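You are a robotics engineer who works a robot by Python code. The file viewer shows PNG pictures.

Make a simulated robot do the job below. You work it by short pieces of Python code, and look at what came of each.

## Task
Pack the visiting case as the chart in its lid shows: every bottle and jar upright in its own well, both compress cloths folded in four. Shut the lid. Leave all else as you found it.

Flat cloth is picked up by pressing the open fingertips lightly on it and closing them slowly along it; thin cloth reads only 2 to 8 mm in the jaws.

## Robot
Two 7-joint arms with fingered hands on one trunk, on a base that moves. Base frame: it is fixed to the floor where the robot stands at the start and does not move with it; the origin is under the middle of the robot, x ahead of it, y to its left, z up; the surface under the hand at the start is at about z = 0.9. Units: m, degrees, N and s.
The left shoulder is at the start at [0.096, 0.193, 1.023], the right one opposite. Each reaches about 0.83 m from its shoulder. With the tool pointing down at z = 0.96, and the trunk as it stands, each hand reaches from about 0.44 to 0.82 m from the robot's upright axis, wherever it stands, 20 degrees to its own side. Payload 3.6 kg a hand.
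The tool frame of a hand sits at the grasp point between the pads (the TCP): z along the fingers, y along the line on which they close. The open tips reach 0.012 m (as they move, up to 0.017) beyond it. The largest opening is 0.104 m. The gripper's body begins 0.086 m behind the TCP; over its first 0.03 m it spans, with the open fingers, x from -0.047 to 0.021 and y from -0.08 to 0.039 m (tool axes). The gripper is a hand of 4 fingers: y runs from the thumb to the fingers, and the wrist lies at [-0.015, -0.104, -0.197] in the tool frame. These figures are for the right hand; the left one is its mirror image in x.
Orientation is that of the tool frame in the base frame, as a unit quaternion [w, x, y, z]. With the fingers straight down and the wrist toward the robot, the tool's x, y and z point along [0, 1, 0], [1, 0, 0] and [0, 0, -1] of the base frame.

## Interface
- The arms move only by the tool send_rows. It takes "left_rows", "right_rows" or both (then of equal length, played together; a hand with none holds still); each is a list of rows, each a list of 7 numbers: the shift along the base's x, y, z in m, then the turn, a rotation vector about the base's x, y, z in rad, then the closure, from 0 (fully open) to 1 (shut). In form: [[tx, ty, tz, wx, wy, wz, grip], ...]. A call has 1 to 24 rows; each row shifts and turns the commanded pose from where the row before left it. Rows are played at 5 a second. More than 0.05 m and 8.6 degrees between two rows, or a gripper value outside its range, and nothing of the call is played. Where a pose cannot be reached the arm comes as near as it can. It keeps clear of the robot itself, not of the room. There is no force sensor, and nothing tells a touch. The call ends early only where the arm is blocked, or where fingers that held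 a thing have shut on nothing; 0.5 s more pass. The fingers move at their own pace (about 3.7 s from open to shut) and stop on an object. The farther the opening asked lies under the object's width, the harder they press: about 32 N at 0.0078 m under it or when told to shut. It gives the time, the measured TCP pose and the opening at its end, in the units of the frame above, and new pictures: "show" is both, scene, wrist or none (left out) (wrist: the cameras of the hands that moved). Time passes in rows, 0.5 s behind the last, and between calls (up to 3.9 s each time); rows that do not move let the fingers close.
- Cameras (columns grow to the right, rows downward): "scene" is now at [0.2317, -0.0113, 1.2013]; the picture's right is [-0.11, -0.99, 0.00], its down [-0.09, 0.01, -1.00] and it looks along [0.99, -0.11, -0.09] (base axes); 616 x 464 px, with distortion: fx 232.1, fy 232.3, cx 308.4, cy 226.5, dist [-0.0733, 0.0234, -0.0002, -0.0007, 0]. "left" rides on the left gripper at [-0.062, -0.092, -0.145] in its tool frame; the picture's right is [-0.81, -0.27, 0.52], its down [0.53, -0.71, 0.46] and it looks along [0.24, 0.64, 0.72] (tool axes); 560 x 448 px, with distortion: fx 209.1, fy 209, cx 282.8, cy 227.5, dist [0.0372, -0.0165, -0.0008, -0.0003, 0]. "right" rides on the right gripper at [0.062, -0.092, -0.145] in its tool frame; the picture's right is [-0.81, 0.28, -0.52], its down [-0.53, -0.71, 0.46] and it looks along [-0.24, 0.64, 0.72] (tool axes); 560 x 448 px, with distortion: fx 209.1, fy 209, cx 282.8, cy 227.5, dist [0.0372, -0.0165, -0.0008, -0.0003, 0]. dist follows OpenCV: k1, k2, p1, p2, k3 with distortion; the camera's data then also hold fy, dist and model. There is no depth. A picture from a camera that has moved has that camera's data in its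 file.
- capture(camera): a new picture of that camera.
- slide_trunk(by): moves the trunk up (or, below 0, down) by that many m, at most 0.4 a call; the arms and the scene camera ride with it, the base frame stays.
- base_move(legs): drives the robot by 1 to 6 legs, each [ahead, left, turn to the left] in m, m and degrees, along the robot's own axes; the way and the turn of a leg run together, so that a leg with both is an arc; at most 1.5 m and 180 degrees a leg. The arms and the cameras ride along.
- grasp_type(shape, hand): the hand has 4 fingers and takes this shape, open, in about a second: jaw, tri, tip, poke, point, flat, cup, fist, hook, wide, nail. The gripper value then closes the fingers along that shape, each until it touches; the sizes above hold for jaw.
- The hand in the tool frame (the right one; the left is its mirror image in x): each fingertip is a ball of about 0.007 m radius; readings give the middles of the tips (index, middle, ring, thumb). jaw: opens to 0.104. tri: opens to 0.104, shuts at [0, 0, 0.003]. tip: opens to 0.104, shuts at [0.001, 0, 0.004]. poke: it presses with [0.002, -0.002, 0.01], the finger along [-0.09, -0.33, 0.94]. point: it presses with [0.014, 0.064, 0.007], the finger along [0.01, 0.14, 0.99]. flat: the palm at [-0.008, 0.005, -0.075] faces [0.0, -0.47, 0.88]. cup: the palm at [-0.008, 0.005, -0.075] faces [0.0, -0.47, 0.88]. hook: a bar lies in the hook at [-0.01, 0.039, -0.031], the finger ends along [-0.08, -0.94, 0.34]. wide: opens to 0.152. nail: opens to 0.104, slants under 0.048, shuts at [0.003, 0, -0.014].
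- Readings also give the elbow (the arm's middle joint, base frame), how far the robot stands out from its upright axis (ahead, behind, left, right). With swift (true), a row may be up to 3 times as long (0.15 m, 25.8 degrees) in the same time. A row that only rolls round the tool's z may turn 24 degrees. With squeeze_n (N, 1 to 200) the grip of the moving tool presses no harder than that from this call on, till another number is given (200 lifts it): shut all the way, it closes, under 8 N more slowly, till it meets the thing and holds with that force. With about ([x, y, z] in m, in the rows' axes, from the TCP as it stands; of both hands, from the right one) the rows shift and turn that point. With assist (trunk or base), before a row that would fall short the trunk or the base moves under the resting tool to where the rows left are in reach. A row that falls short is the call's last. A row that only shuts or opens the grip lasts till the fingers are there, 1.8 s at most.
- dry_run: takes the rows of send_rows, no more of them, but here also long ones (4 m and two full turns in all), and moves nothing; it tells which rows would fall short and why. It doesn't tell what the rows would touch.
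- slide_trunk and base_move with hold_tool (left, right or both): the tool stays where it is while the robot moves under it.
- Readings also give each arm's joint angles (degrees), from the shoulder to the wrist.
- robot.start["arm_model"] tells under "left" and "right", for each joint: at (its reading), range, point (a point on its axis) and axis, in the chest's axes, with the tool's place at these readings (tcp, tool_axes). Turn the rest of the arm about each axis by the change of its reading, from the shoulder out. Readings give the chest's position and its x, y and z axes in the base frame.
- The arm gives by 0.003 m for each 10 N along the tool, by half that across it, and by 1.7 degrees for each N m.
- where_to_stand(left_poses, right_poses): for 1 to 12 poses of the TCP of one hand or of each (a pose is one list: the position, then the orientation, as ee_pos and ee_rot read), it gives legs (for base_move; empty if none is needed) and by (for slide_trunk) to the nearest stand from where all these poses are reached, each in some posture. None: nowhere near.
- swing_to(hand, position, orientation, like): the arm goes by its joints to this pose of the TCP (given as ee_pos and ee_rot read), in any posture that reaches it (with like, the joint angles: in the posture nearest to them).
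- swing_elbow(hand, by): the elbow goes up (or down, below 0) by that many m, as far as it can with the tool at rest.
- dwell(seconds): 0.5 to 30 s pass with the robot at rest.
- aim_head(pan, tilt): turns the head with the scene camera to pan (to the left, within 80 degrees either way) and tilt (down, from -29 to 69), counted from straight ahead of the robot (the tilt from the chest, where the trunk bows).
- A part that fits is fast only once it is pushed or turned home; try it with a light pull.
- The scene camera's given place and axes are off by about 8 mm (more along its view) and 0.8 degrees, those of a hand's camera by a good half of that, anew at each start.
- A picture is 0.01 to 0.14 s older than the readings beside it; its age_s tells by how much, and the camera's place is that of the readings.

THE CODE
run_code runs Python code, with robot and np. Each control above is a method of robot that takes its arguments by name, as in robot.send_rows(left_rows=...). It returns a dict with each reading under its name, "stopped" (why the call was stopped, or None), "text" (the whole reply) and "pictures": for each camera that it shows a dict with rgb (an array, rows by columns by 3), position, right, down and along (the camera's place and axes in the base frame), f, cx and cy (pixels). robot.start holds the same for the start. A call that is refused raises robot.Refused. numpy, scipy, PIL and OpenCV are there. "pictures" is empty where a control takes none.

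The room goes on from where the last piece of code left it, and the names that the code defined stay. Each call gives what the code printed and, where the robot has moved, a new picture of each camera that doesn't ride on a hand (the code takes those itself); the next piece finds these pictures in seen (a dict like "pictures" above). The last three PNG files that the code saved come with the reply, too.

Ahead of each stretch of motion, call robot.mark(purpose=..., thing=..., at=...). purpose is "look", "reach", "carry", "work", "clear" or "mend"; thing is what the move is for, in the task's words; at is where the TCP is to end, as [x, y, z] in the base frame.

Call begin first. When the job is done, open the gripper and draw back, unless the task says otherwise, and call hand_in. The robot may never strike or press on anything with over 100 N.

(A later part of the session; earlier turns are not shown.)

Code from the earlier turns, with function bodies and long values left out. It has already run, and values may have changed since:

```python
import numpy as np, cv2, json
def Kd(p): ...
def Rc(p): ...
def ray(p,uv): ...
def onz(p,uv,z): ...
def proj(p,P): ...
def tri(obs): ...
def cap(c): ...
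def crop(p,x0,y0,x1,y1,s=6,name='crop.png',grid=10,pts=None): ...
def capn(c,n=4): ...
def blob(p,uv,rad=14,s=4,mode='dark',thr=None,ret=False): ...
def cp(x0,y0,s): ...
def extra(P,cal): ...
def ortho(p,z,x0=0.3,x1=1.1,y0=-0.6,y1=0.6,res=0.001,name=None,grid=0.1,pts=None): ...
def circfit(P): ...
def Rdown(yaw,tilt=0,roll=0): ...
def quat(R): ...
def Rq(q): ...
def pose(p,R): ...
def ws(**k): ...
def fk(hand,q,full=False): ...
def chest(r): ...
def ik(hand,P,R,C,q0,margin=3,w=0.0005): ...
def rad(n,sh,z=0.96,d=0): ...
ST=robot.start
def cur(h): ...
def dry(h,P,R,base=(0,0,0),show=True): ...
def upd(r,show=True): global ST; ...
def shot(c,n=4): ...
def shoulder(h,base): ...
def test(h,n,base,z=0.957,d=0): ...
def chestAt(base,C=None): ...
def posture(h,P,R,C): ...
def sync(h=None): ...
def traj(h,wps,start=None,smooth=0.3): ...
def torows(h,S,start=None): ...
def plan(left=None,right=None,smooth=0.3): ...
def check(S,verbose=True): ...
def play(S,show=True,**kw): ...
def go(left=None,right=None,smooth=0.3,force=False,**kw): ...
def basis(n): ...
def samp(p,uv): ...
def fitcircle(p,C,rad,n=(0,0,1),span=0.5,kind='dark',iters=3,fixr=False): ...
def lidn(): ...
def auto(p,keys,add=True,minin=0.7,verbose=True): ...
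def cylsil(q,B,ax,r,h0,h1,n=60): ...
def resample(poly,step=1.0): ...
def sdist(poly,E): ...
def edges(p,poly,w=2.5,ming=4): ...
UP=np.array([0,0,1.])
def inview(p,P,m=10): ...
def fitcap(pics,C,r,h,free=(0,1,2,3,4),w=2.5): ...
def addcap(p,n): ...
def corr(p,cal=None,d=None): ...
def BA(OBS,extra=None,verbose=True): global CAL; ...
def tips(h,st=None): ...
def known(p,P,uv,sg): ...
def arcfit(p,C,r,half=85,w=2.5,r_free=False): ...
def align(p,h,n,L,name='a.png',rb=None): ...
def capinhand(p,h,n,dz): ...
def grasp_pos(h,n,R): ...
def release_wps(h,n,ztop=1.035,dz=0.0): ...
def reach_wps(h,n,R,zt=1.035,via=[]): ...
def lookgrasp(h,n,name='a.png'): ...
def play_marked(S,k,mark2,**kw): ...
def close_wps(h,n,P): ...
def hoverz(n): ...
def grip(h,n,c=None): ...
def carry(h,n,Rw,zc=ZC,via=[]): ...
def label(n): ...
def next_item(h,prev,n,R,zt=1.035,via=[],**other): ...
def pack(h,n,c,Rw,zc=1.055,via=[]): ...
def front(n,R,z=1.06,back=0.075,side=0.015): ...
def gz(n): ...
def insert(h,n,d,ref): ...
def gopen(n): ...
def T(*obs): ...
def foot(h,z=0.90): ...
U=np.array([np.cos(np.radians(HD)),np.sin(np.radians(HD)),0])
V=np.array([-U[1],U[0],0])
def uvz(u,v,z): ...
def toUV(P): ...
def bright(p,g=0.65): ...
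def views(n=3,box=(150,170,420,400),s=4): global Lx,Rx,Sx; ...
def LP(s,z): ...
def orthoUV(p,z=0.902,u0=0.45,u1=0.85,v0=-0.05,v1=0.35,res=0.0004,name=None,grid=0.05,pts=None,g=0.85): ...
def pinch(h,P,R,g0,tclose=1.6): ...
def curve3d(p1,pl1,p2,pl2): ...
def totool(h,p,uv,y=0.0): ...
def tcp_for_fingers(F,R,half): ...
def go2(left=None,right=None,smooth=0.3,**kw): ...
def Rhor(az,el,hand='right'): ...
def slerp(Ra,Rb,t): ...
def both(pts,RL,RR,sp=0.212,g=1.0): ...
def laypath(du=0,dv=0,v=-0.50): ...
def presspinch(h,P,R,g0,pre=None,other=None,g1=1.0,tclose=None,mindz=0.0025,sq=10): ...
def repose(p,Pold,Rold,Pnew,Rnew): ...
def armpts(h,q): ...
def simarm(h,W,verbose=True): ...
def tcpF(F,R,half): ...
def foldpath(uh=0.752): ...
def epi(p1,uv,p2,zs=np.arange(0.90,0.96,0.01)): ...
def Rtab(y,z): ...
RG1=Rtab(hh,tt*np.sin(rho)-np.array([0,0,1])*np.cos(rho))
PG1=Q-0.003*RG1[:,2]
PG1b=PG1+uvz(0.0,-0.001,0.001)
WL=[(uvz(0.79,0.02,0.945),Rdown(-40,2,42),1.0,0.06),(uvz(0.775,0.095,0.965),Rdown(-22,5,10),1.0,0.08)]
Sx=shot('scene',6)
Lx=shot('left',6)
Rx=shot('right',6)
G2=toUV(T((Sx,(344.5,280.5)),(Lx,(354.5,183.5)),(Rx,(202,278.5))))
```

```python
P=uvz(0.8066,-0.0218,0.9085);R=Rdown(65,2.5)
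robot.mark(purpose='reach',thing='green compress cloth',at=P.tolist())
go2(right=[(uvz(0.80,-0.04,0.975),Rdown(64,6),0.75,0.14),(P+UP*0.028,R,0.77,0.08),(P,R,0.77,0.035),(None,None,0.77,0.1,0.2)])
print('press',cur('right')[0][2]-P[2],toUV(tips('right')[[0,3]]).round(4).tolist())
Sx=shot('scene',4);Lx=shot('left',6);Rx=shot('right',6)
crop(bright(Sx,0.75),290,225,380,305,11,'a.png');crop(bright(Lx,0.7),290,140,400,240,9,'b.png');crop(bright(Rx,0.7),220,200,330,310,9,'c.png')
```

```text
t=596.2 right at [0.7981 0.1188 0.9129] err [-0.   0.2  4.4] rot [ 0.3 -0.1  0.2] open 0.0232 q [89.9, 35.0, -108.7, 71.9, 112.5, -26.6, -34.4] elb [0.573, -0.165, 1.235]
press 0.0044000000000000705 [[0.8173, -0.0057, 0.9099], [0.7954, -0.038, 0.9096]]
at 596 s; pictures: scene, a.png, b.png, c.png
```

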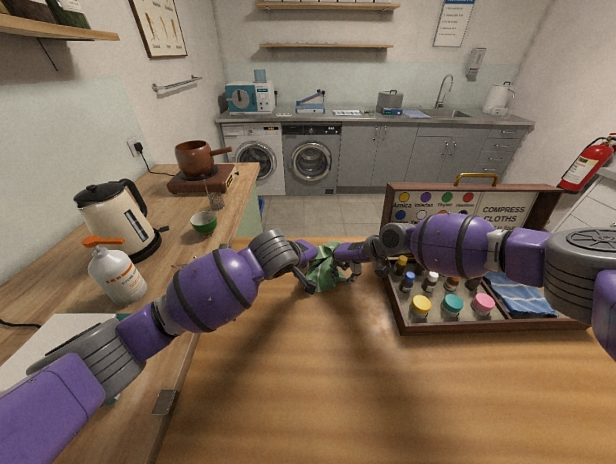

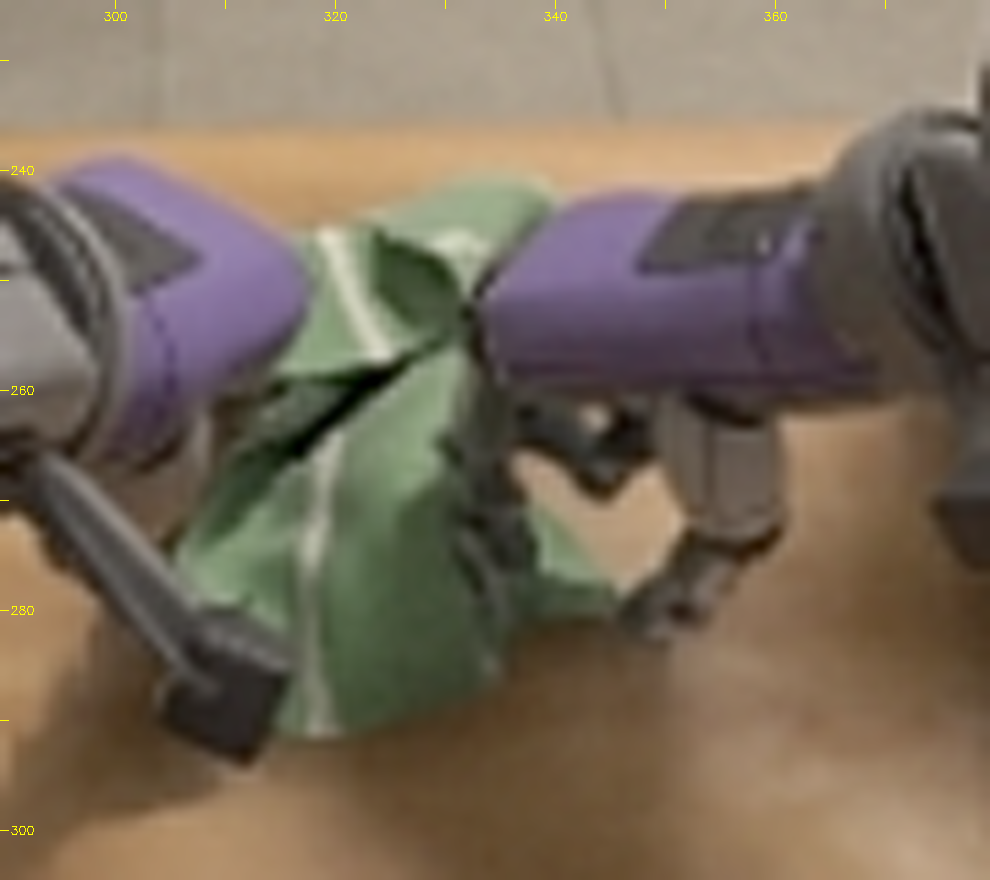

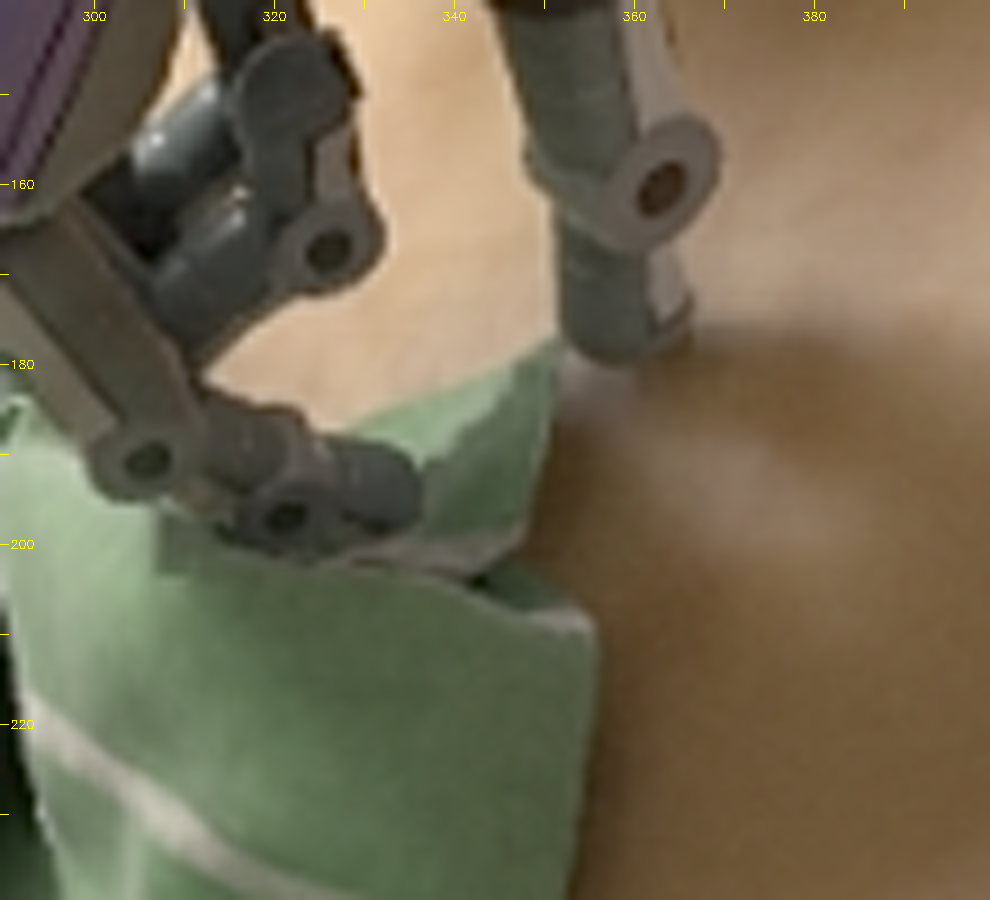

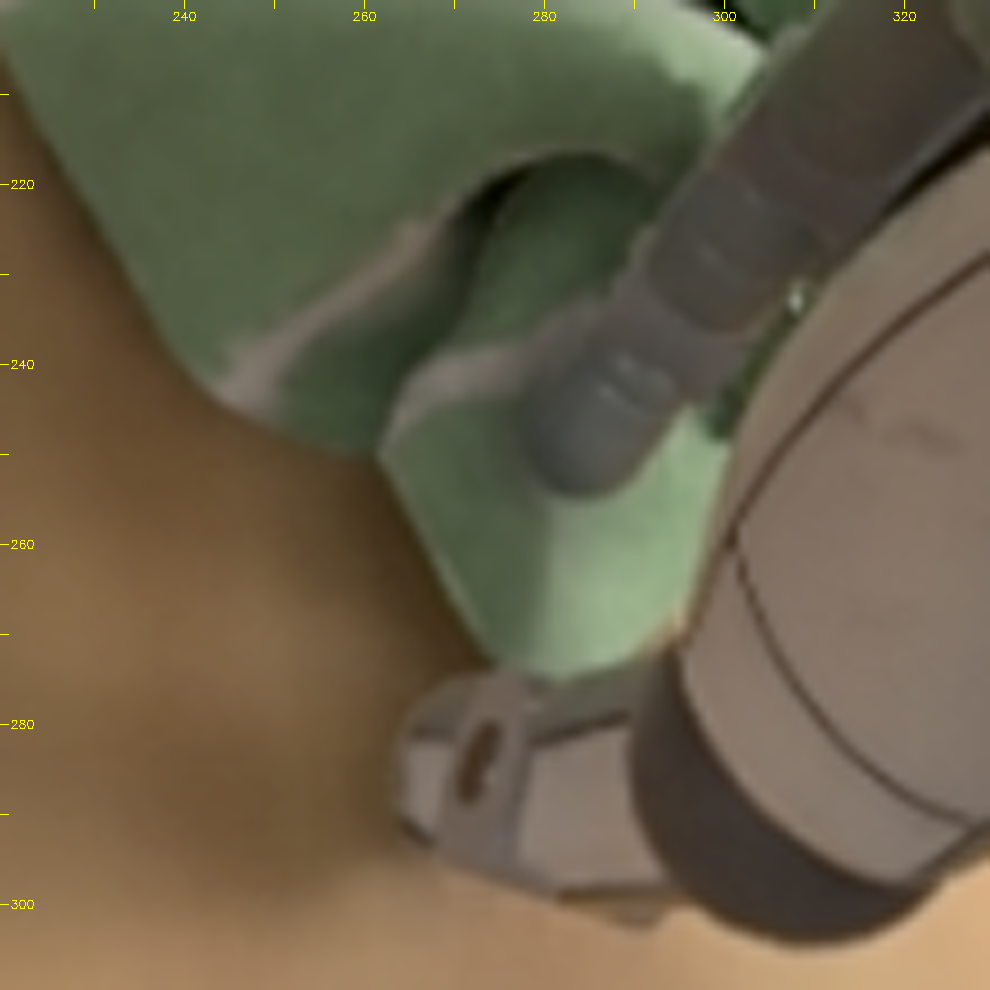

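```python
d=np.cos(np.radians(55))*U+np.sin(np.radians(55))*V
go2(right=[(P+d*0.007+UP*0.002,R,1.0,0.1,1.0),(None,None,1.0,0.1,0.4)],squeeze_n=10)
print(np.array(ST['right_fingertips'])[[0,3]],toUV(tips('right')[[0,3]]).round(4).tolist())
Lx=shot('left',6);Rx=shot('right',6)
crop(bright(Lx,0.7),290,140,400,240,9,'b.png');crop(bright(Rx,0.7),220,200,330,310,9,'c.png')
```

```text
t=598.3 right at [0.8006 0.1248 0.9118] err [-0.5 -0.1  1.3] rot [ 0.1 -0.1  0.2] open 0.0114 q [89.8, 33.8, -108.6, 70.8, 112.3, -26.9, -34.0] elb [0.575, -0.158, 1.234]
[[ 0.0015  0.0062  0.0013]
 [ 0.0009 -0.0088  0.0012]] [[0.8125, -0.0101, 0.9108], [0.8044, -0.0228, 0.9102]]
at 598 s; pictures: scene, b.png, c.png
```

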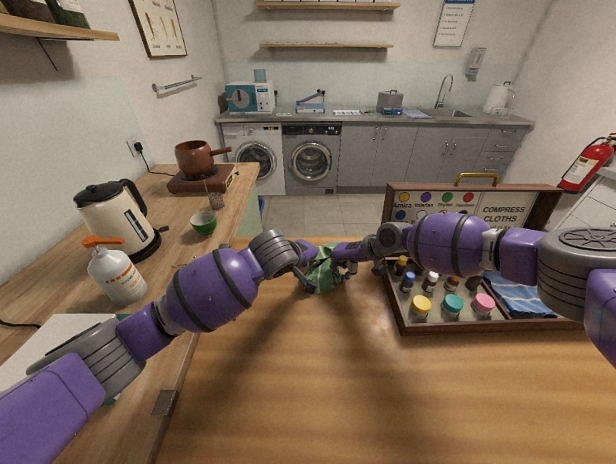

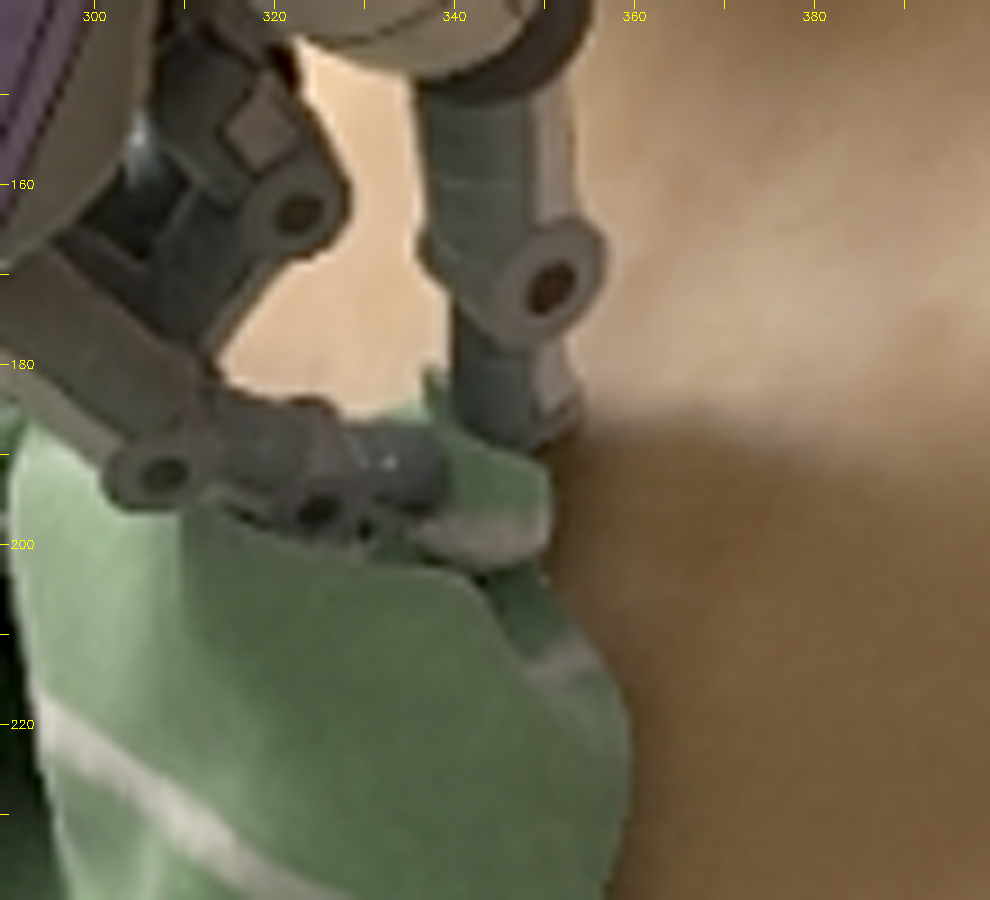

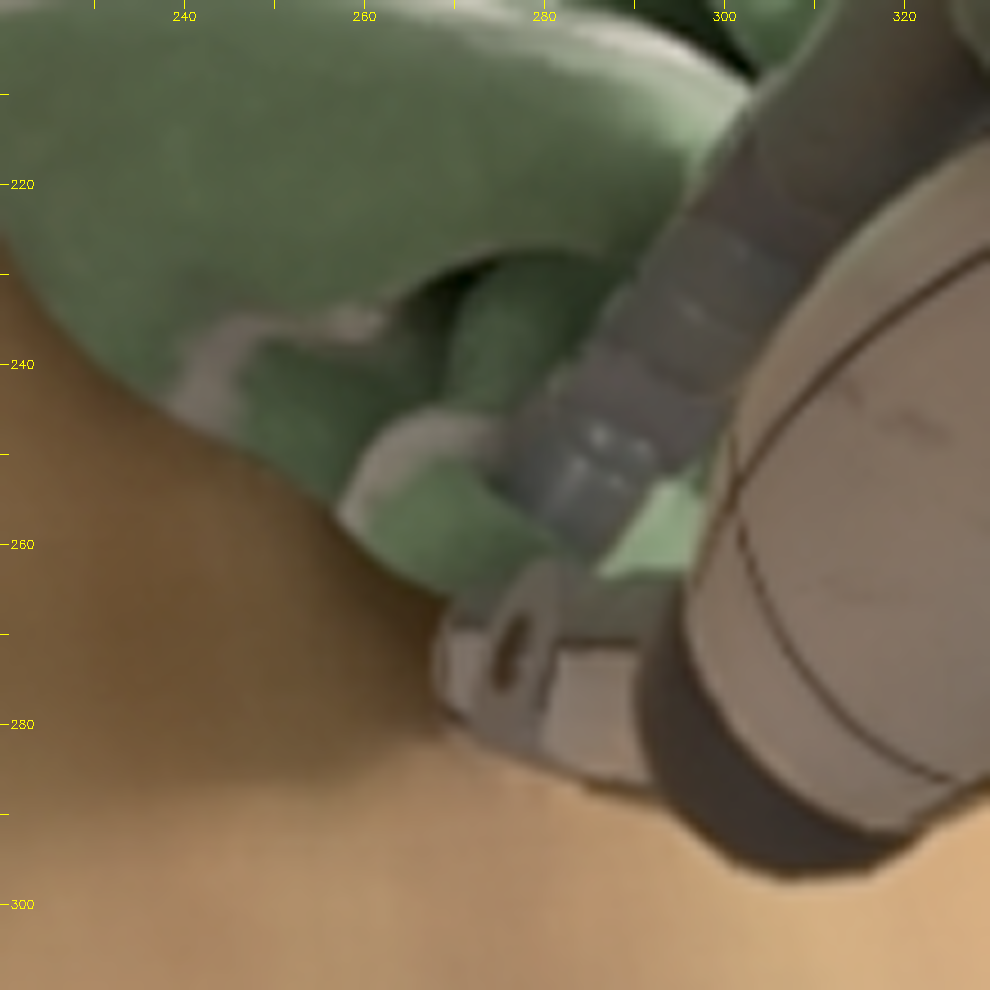

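```python
WL=[(uvz(0.765,0.125,0.985),Rdown(-18,6,0),1.0,1.0,0.8),(uvz(0.745,0.185,1.04),Rdown(-10,8,-15),1.0,1.0,1.0),(uvz(0.735,0.215,1.10),Rdown(-5,8,-25),1.0,1.0,0.9)]
WR=[(uvz(0.79,-0.025,0.96),Rdown(55,5,3),1.0,1.0,0.8),(uvz(0.755,-0.01,1.03),Rdown(38,8,10),1.0,1.0,1.0),(uvz(0.735,0.0,1.10),Rdown(25,8,15),1.0,1.0,0.9)]
simarm('left',WL)
robot.mark(purpose='work',thing='green compress cloth',at=WR[-1][0].tolist())
go2(left=WL,right=WR)
views(3,box=(170,170,420,380),s=4)
```

```text
0 [ 57.  23. -58.  99.  24. -70.  26.] 0.0 elb [0.423 0.46  1.102] fore [0.502 0.404 1.106] wrist [0.626 0.26  1.154]
2 [ 56.  26. -55. 101.  29. -69.  27.] 0.0 elb [0.412 0.476 1.103] fore [0.493 0.423 1.11 ] wrist [0.622 0.285 1.163]
4 [ 55.  30. -51. 104.  34. -68.  28.] 0.0 elb [0.399 0.493 1.105] fore [0.482 0.445 1.115] wrist [0.616 0.314 1.173]
6 [ 53.  35. -46. 108.  41. -67.  30.] 0.0 elb [0.381 0.516 1.111] fore [0.466 0.473 1.125] wrist [0.604 0.35  1.189]
8 [ 51.  40. -41. 111.  47. -65.  31.] 0.0 elb [0.36  0.538 1.118] fore [0.448 0.5   1.136] wrist [0.591 0.385 1.205]
10 [ 50.  44. -37. 113.  54. -65.  33.] 0.0 elb [0.347 0.553 1.127] fore [0.435 0.52  1.149] wrist [0.581 0.412 1.223]
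12 [ 50.  47. -33. 114.  60. -65.  34.] 0.0 elb [0.338 0.565 1.137] fore [0.426 0.535 1.163] wrist [0.573 0.434 1.244]
14 [ 50.  49. -30. 115.  64. -65.  35.] 0.0 elb [0.332 0.571 1.142] fore [0.421 0.545 1.172] wrist [0.568 0.447 1.256]
t=601.8 left at [0.6878 0.3384 1.0992] err [ 1.3 -1.  -0.8] rot [0.3 0.1 0. ] open 0.0068 q [50.2, 48.7, -31.0, 115.0, 63.3, -65.0, 35.7] elb [0.335, 0.571, 1.143]
t=601.8 right at [0.7235 0.127  1.1011] err [-0.3 -0.6  1.1] rot [-0.1  0.1  0.1] open 0.0113 q [111.5, 53.7, -107.0, 119.1, 55.3, -43.2, 71.9] elb [0.53, -0.252, 1.324]
at 602 s; pictures: scene, a.png, b.png, c.png
```

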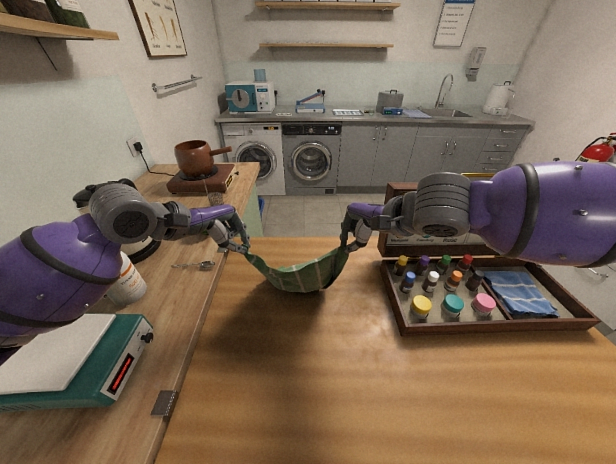

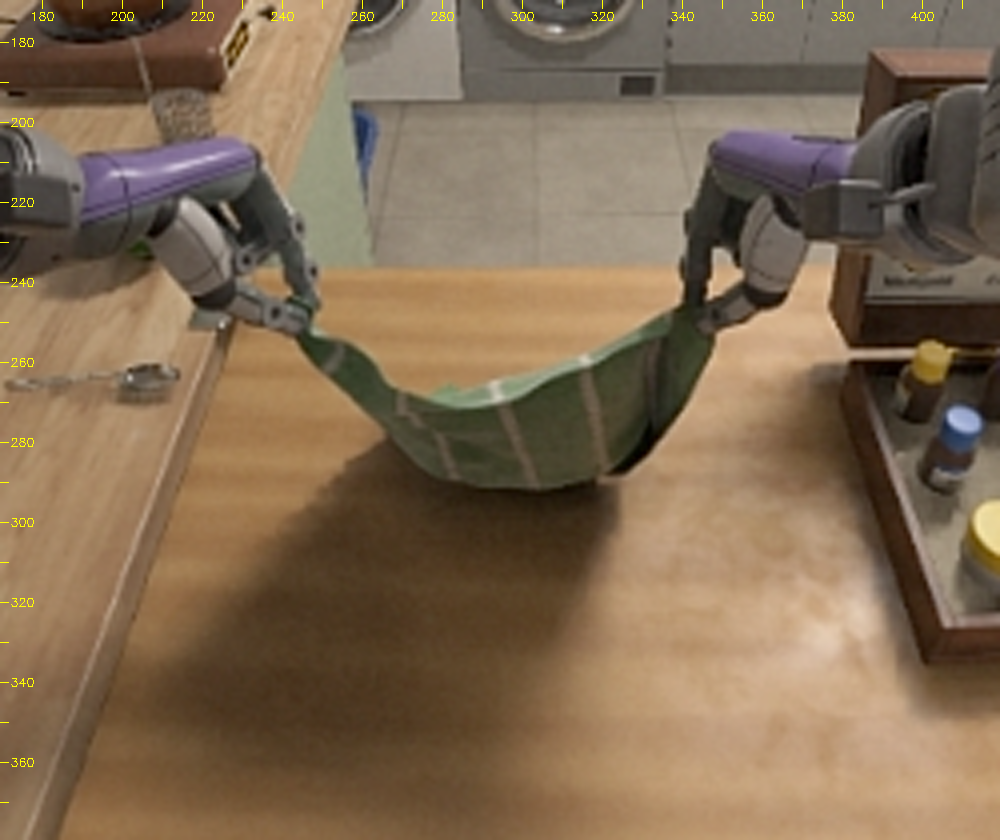

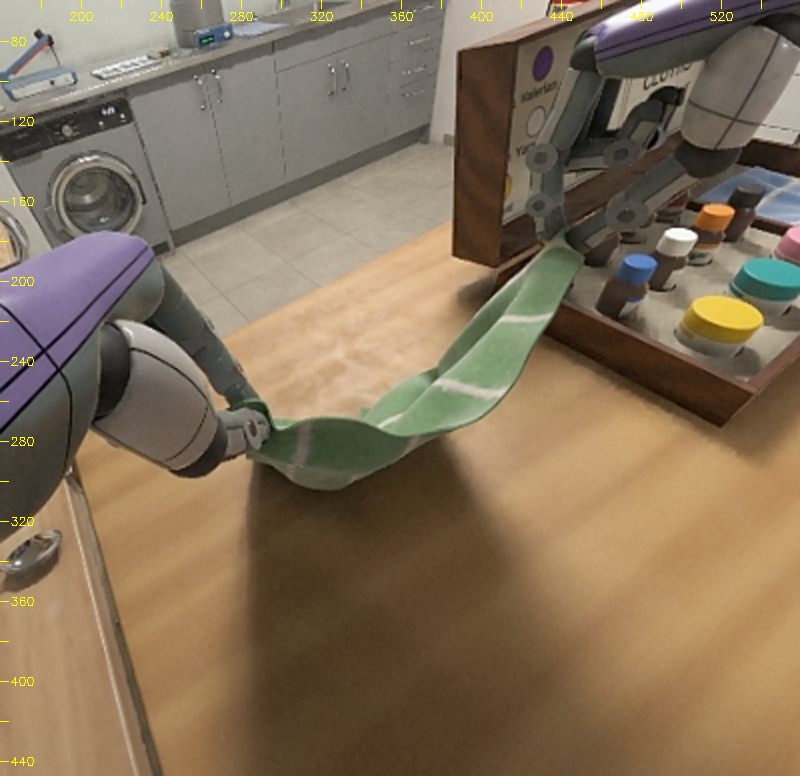

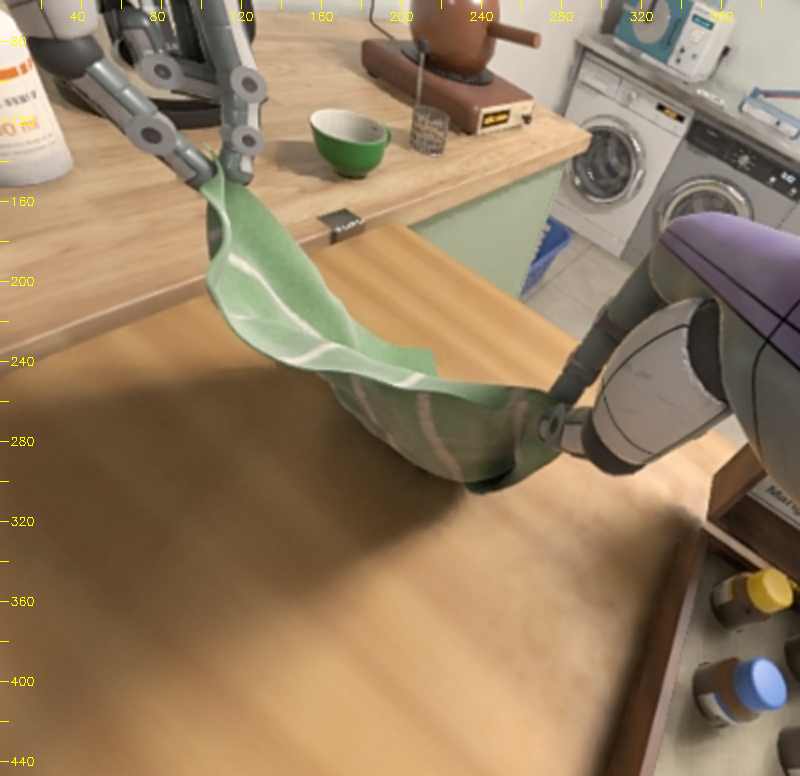

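```python
WL=[(uvz(0.755,0.228,1.215),Rdown(-3,8,-25),1.0,0.11)]
WR=[(uvz(0.755,-0.008,1.215),Rdown(23,8,18),1.0,0.11)]
robot.mark(purpose='work',thing='green compress cloth',at=WR[-1][0].tolist())
go2(left=WL,right=WR)
views(3,box=(190,150,400,330),s=5)
```

```text
t=604.2 left at [0.7053 0.3543 1.2136] err [ 1.4 -1.3 -1.4] rot [ 0.2  0.1 -0.1] open 0.0068 q [67.9, 45.9, -29.3, 109.4, 70.6, -78.9, 38.4] elb [0.383, 0.569, 1.194]
t=604.2 right at [0.745  0.1227 1.2159] err [ 0.1 -0.5  0.9] rot [-0.  -0.2  0.2] open 0.0113 q [122.8, 53.5, -101.0, 112.2, 79.3, -48.7, 58.5] elb [0.52, -0.252, 1.369]
at 605 s; pictures: scene, a.png, b.png, c.png
```

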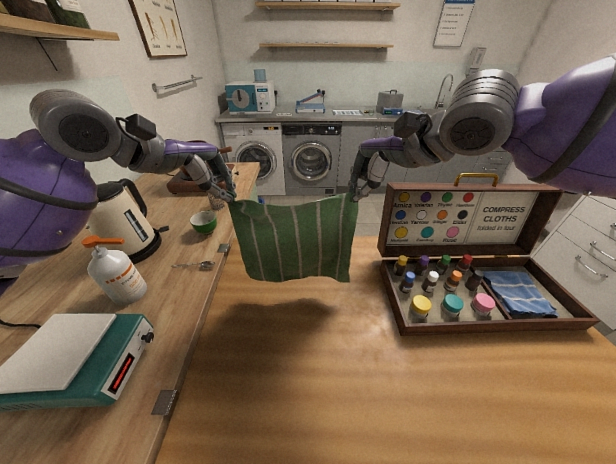

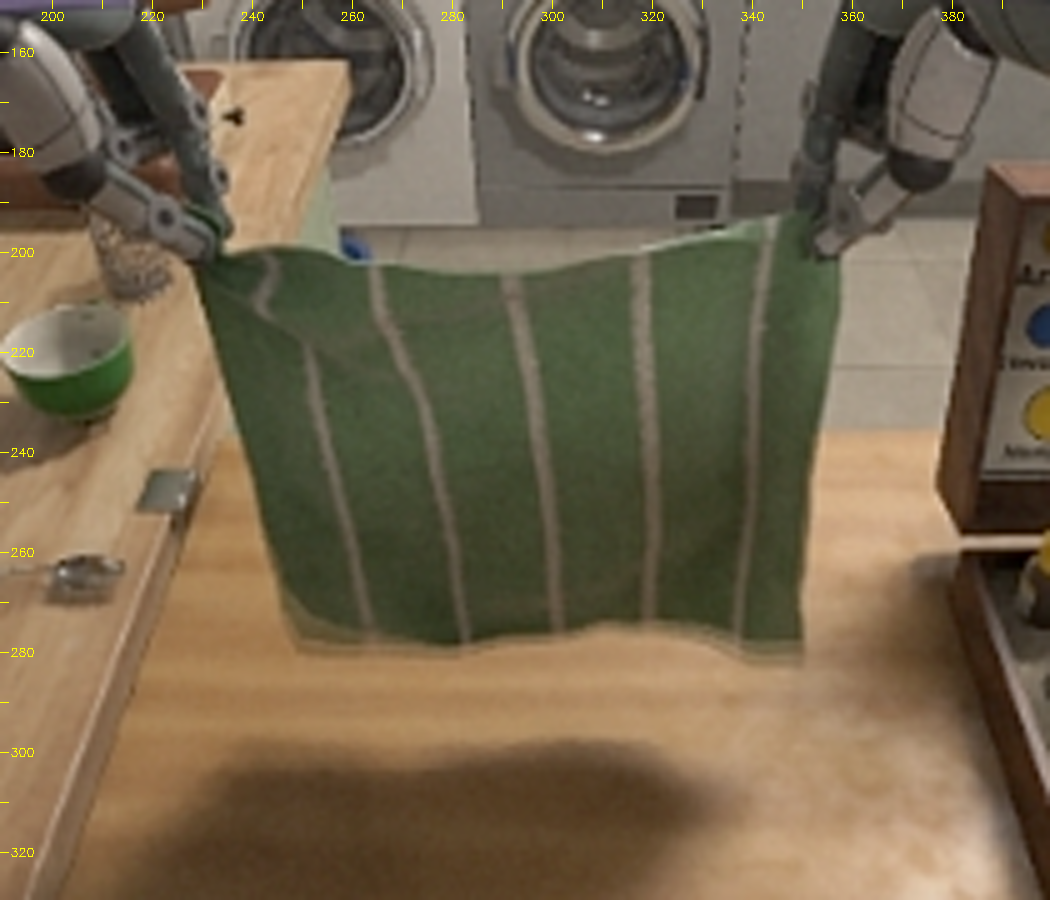

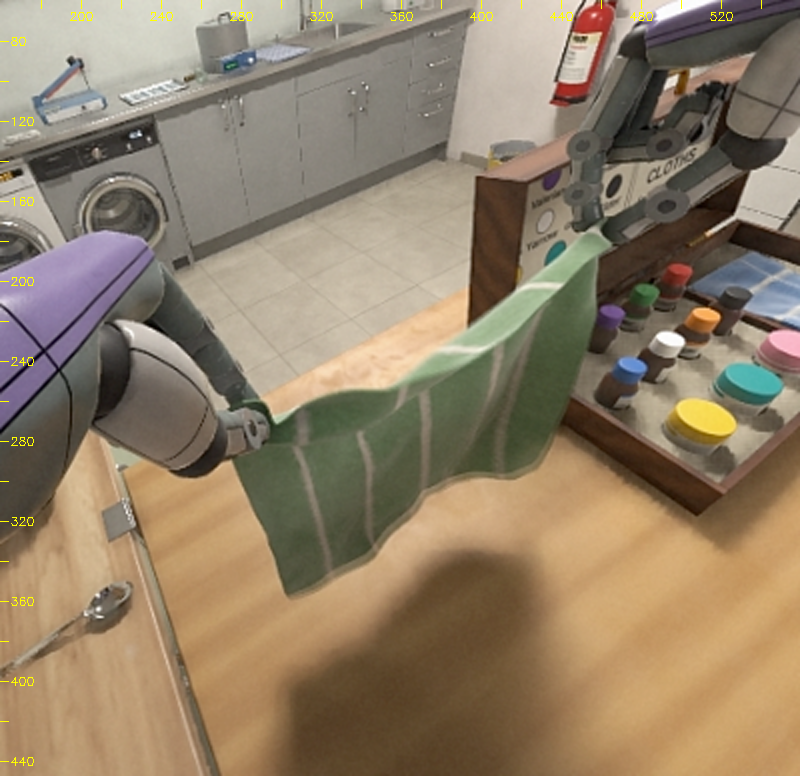

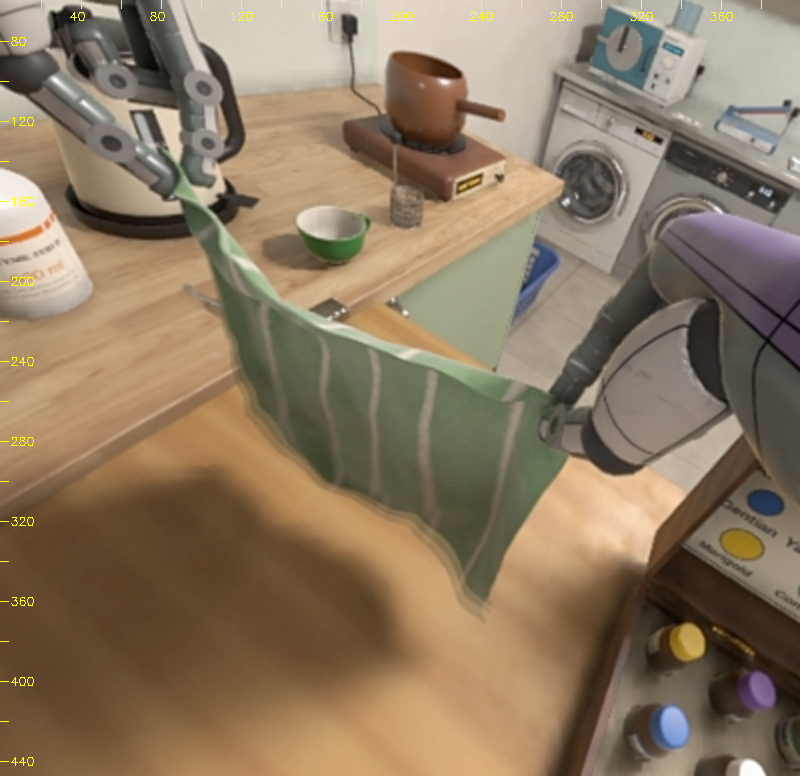

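```python
Sx=shot('scene',1);Lx=shot('left',1);Rx=shot('right',1)
crop(bright(Sx,0.8),220,180,380,300,6,'a.png');crop(bright(Lx,0.8),270,170,480,380,4,'b.png');crop(bright(Rx,0.8),80,140,300,390,4,'c.png')
uh=0.785;vL,vR=0.232,-0.008
def gp(pts,yl,tl,rl,yr,tr,rr):
    L=[(uvz(u,vL,z),Rdown(a,b,c),1.0,1.0,tm) for (u,z,tm),a,b,c in zip(pts,yl,tl,rl)]
    R=[(uvz(u,vR,z),Rdown(a,b,c),1.0,1.0,tm) for (u,z,tm),a,b,c in zip(pts,yr,tr,rr)]
    return L,R
pts=[(uh,1.160,0.9),(uh-0.027,1.147,0.6),(uh-0.075,1.113,0.6),(uh-0.14,1.058,0.8),(uh-0.19,1.006,0.8),(uh-0.15,1.0,0.6),(uh-0.085,0.974,0.7),(uh-0.015,0.924,0.9)]
WL,WR=gp(pts,[-3,-3,-5,-8,-10,-8,-5,-3],[8,8,6,0,-8,-14,-20,-22],[-25,-25,-25,-28,-30,-28,-25,-22],[23]*8,[8,8,6,0,-8,-14,-20,-22],[18,18,20,22,25,22,20,18])
print(check(plan(WL,WR)));simarm('left',WL)
```

```text
True
0 [ 67.  46. -29. 109.  70. -78.  38.] 0.0 elb [0.381 0.57  1.192] fore [0.46  0.549 1.244] wrist [0.584 0.46  1.367]
2 [ 65.  46. -30. 107.  69. -75.  35.] 0.0 elb [0.379 0.567 1.182] fore [0.462 0.548 1.229] wrist [0.596 0.464 1.344]
4 [ 63.  45. -31. 104.  68. -72.  33.] 0.0 elb [0.378 0.563 1.173] fore [0.464 0.547 1.213] wrist [0.607 0.467 1.32 ]
6 [ 60.  47. -30. 108.  67. -71.  34.] 0.0 elb [0.365 0.568 1.167] fore [0.451 0.55  1.206] wrist [0.595 0.466 1.309]
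8 [ 55.  49. -29. 113.  67. -70.  36.] 0.0 elb [0.345 0.576 1.161] fore [0.431 0.554 1.198] wrist [0.575 0.462 1.296]
10 [ 49.  53. -28. 119.  68. -67.  37.] 0.0 elb [0.318 0.586 1.157] fore [0.405 0.559 1.189] wrist [0.549 0.46  1.276]
12 [ 42.  57. -27. 122.  70. -65.  37.] 0.0 elb [0.291 0.593 1.155] fore [0.38  0.564 1.18 ] wrist [0.528 0.459 1.253]
14 [ 36.  60. -26. 125.  71. -61.  37.] 0.0 elb [0.266 0.599 1.156] fore [0.356 0.568 1.172] wrist [0.509 0.46  1.228]
16 [ 31.  62. -27. 127.  72. -60.  36.] 0.0 elb [0.251 0.602 1.157] fore [0.341 0.57  1.165] wrist [0.497 0.458 1.207]
18 [ 28.  63. -28. 127.  73. -60.  36.] 0.0 elb [0.241 0.602 1.156] fore [0.332 0.569 1.157] wrist [0.489 0.456 1.186]
20 [ 34.  58. -31. 122.  72. -66.  36.] 0.0 elb [0.266 0.592 1.142] fore [0.358 0.561 1.147] wrist [0.517 0.454 1.185]
22 [ 41.  52. -35. 114.  71. -73.  36.] 0.0 elb [0.3   0.576 1.131] fore [0.393 0.55  1.139] wrist [0.556 0.452 1.184]
24 [ 48.  46. -39. 103.  69. -77.  33.] 0.0 elb [0.337 0.557 1.125] fore [0.431 0.537 1.13 ] wrist [0.601 0.45  1.175]
26 [ 52.  40. -41.  92.  67. -77.  30.] 0.0 elb [0.366 0.538 1.122] fore [0.461 0.524 1.122] wrist [0.639 0.45  1.159]
28 [ 56.  35. -43.  81.  65. -76.  25.] 0.0 elb [0.391 0.518 1.121] fore [0.487 0.511 1.115] wrist [0.672 0.451 1.14 ]
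30 [ 58.  31. -45.  73.  64. -75.  21.] 0.0 elb [0.407 0.503 1.122] fore [0.503 0.501 1.111] wrist [0.692 0.451 1.127]
at 607 s; pictures: scene, a.png, b.png, c.png
```

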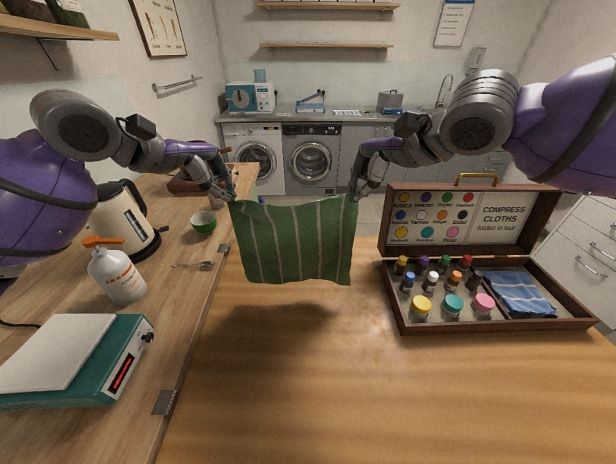

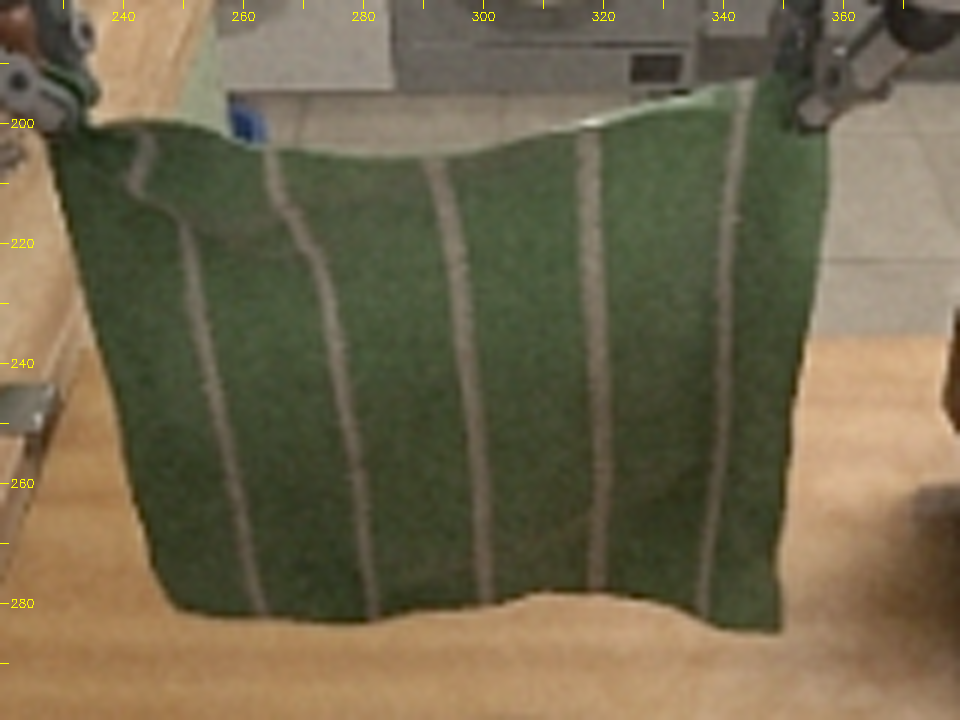

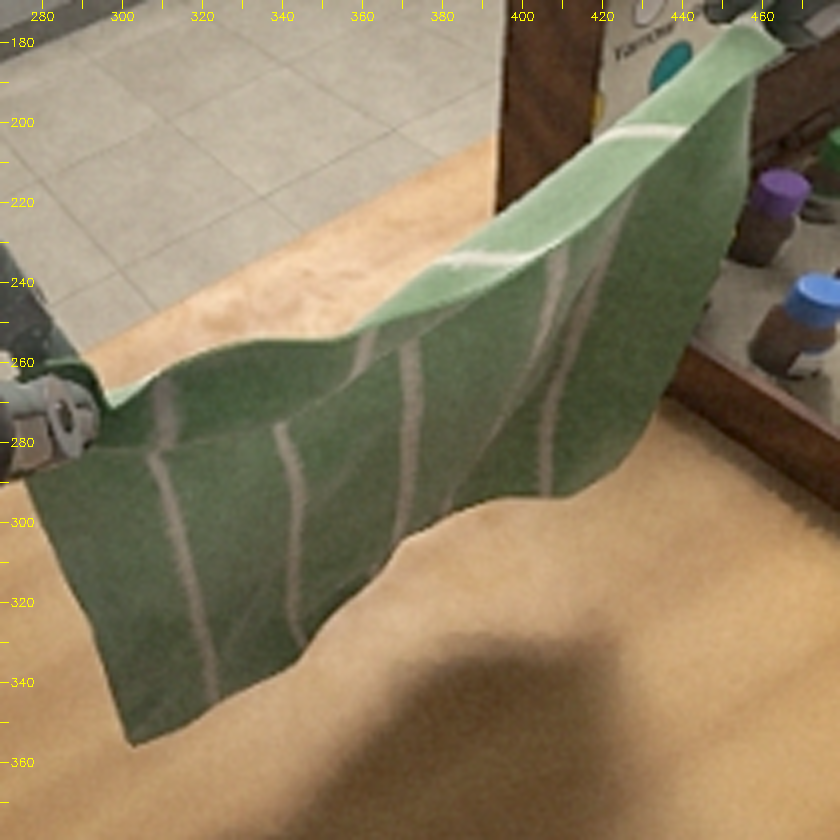

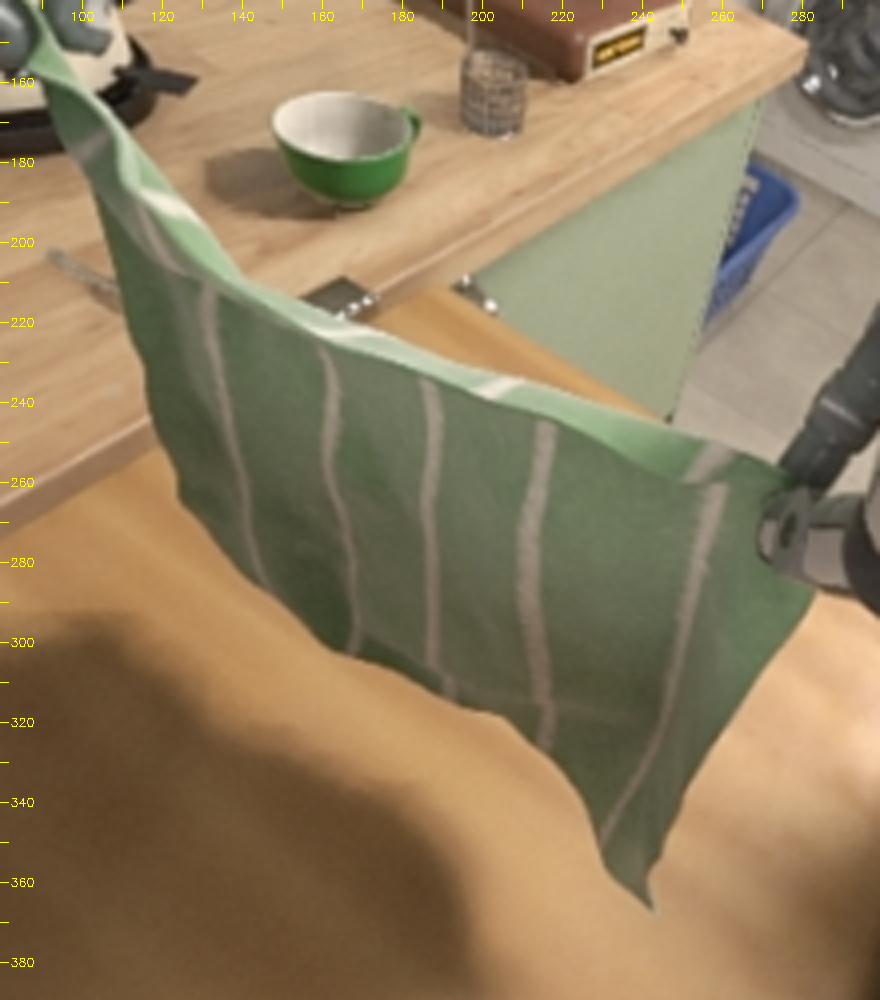

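```python
print(toUV(T((Sx,(248,280.5)),(Lx,(302.5,356)),(Rx,(124,264)))).round(3))
print(toUV(T((Sx,(349.5,285)),(Rx,(243,367)))).round(3))
for a,b,c in [((262.5,282),(323,345),(147,288)),((281.5,282.5),(345,331),(168,303)),((300.5,280),(369,305),(192,314)),((319,278),(381,297),(216,327)),((336.5,283),(406,293),(230,351))]:
    print(toUV(T((Sx,a),(Lx,b),(Rx,c))).round(3))
```

```text
[0.6995 0.3605 0.9798] [[-2.5, -3.6], [0.4, 1.8], [1.5, 5.5]]
[0.751 0.234 0.98 ]
[0.7363 0.1019 0.9553] [[-0.1, -0.0], [0.1, 0.2]]
[ 0.743 -0.028  0.955]
[0.7104 0.3211 0.9555] [[0.7, -0.2], [-0.1, 1.4], [0.2, -0.6]]
[0.755 0.193 0.955]
[0.719  0.2737 0.9526] [[0.5, -0.2], [-0.1, 0.7], [-0.0, -0.3]]
[0.756 0.145 0.953]
[0.7294 0.2209 0.9725] [[2.2, -3.1], [-0.4, 5.7], [0.2, 0.3]]
[0.757 0.091 0.972]
[0.7472 0.18   0.9572] [[0.5, -0.6], [-0.0, 1.2], [0.2, -0.1]]
[0.767 0.048 0.957]
[0.7371 0.134  0.9584] [[0.4, -0.6], [-0.2, 0.9], [-0.0, 0.3]]
[0.749 0.004 0.958]
at 607 s; pictures: none, as the robot has not moved
```

```python
robot.mark(purpose='work',thing='green compress cloth',at=WR[4][0].tolist())
go2(left=WL[:5],right=WR[:5])
Sx=shot('scene',3);Lx=shot('left',3);Rx=shot('right',3)
orthoUV(Sx,0.90,0.53,0.85,-0.08,0.31,0.0004,'a.png');orthoUV(Lx,0.90,0.53,0.85,-0.08,0.31,0.0004,'b.png');orthoUV(Rx,0.90,0.53,0.85,-0.08,0.31,0.0004,'c.png')
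```

```text
t=611.1 left at [0.5465 0.3305 1.0053] err [ 0.8 -1.3 -0.7] rot [-0.1 -0.1 -0.3] open 0.0067 q [27.7, 63.4, -29.1, 127.2, 73.1, -58.4, 35.7] elb [0.239, 0.603, 1.158]
t=611.1 right at [0.5869 0.0944 1.0067] err [-0.4 -1.   0.7] rot [ 0.3 -0.1 -0. ] open 0.0113 q [99.8, 64.4, -112.8, 134.4, 49.2, -41.5, 82.7] elb [0.489, -0.294, 1.282]
at 612 s; pictures: scene, a.png, b.png, c.png
```

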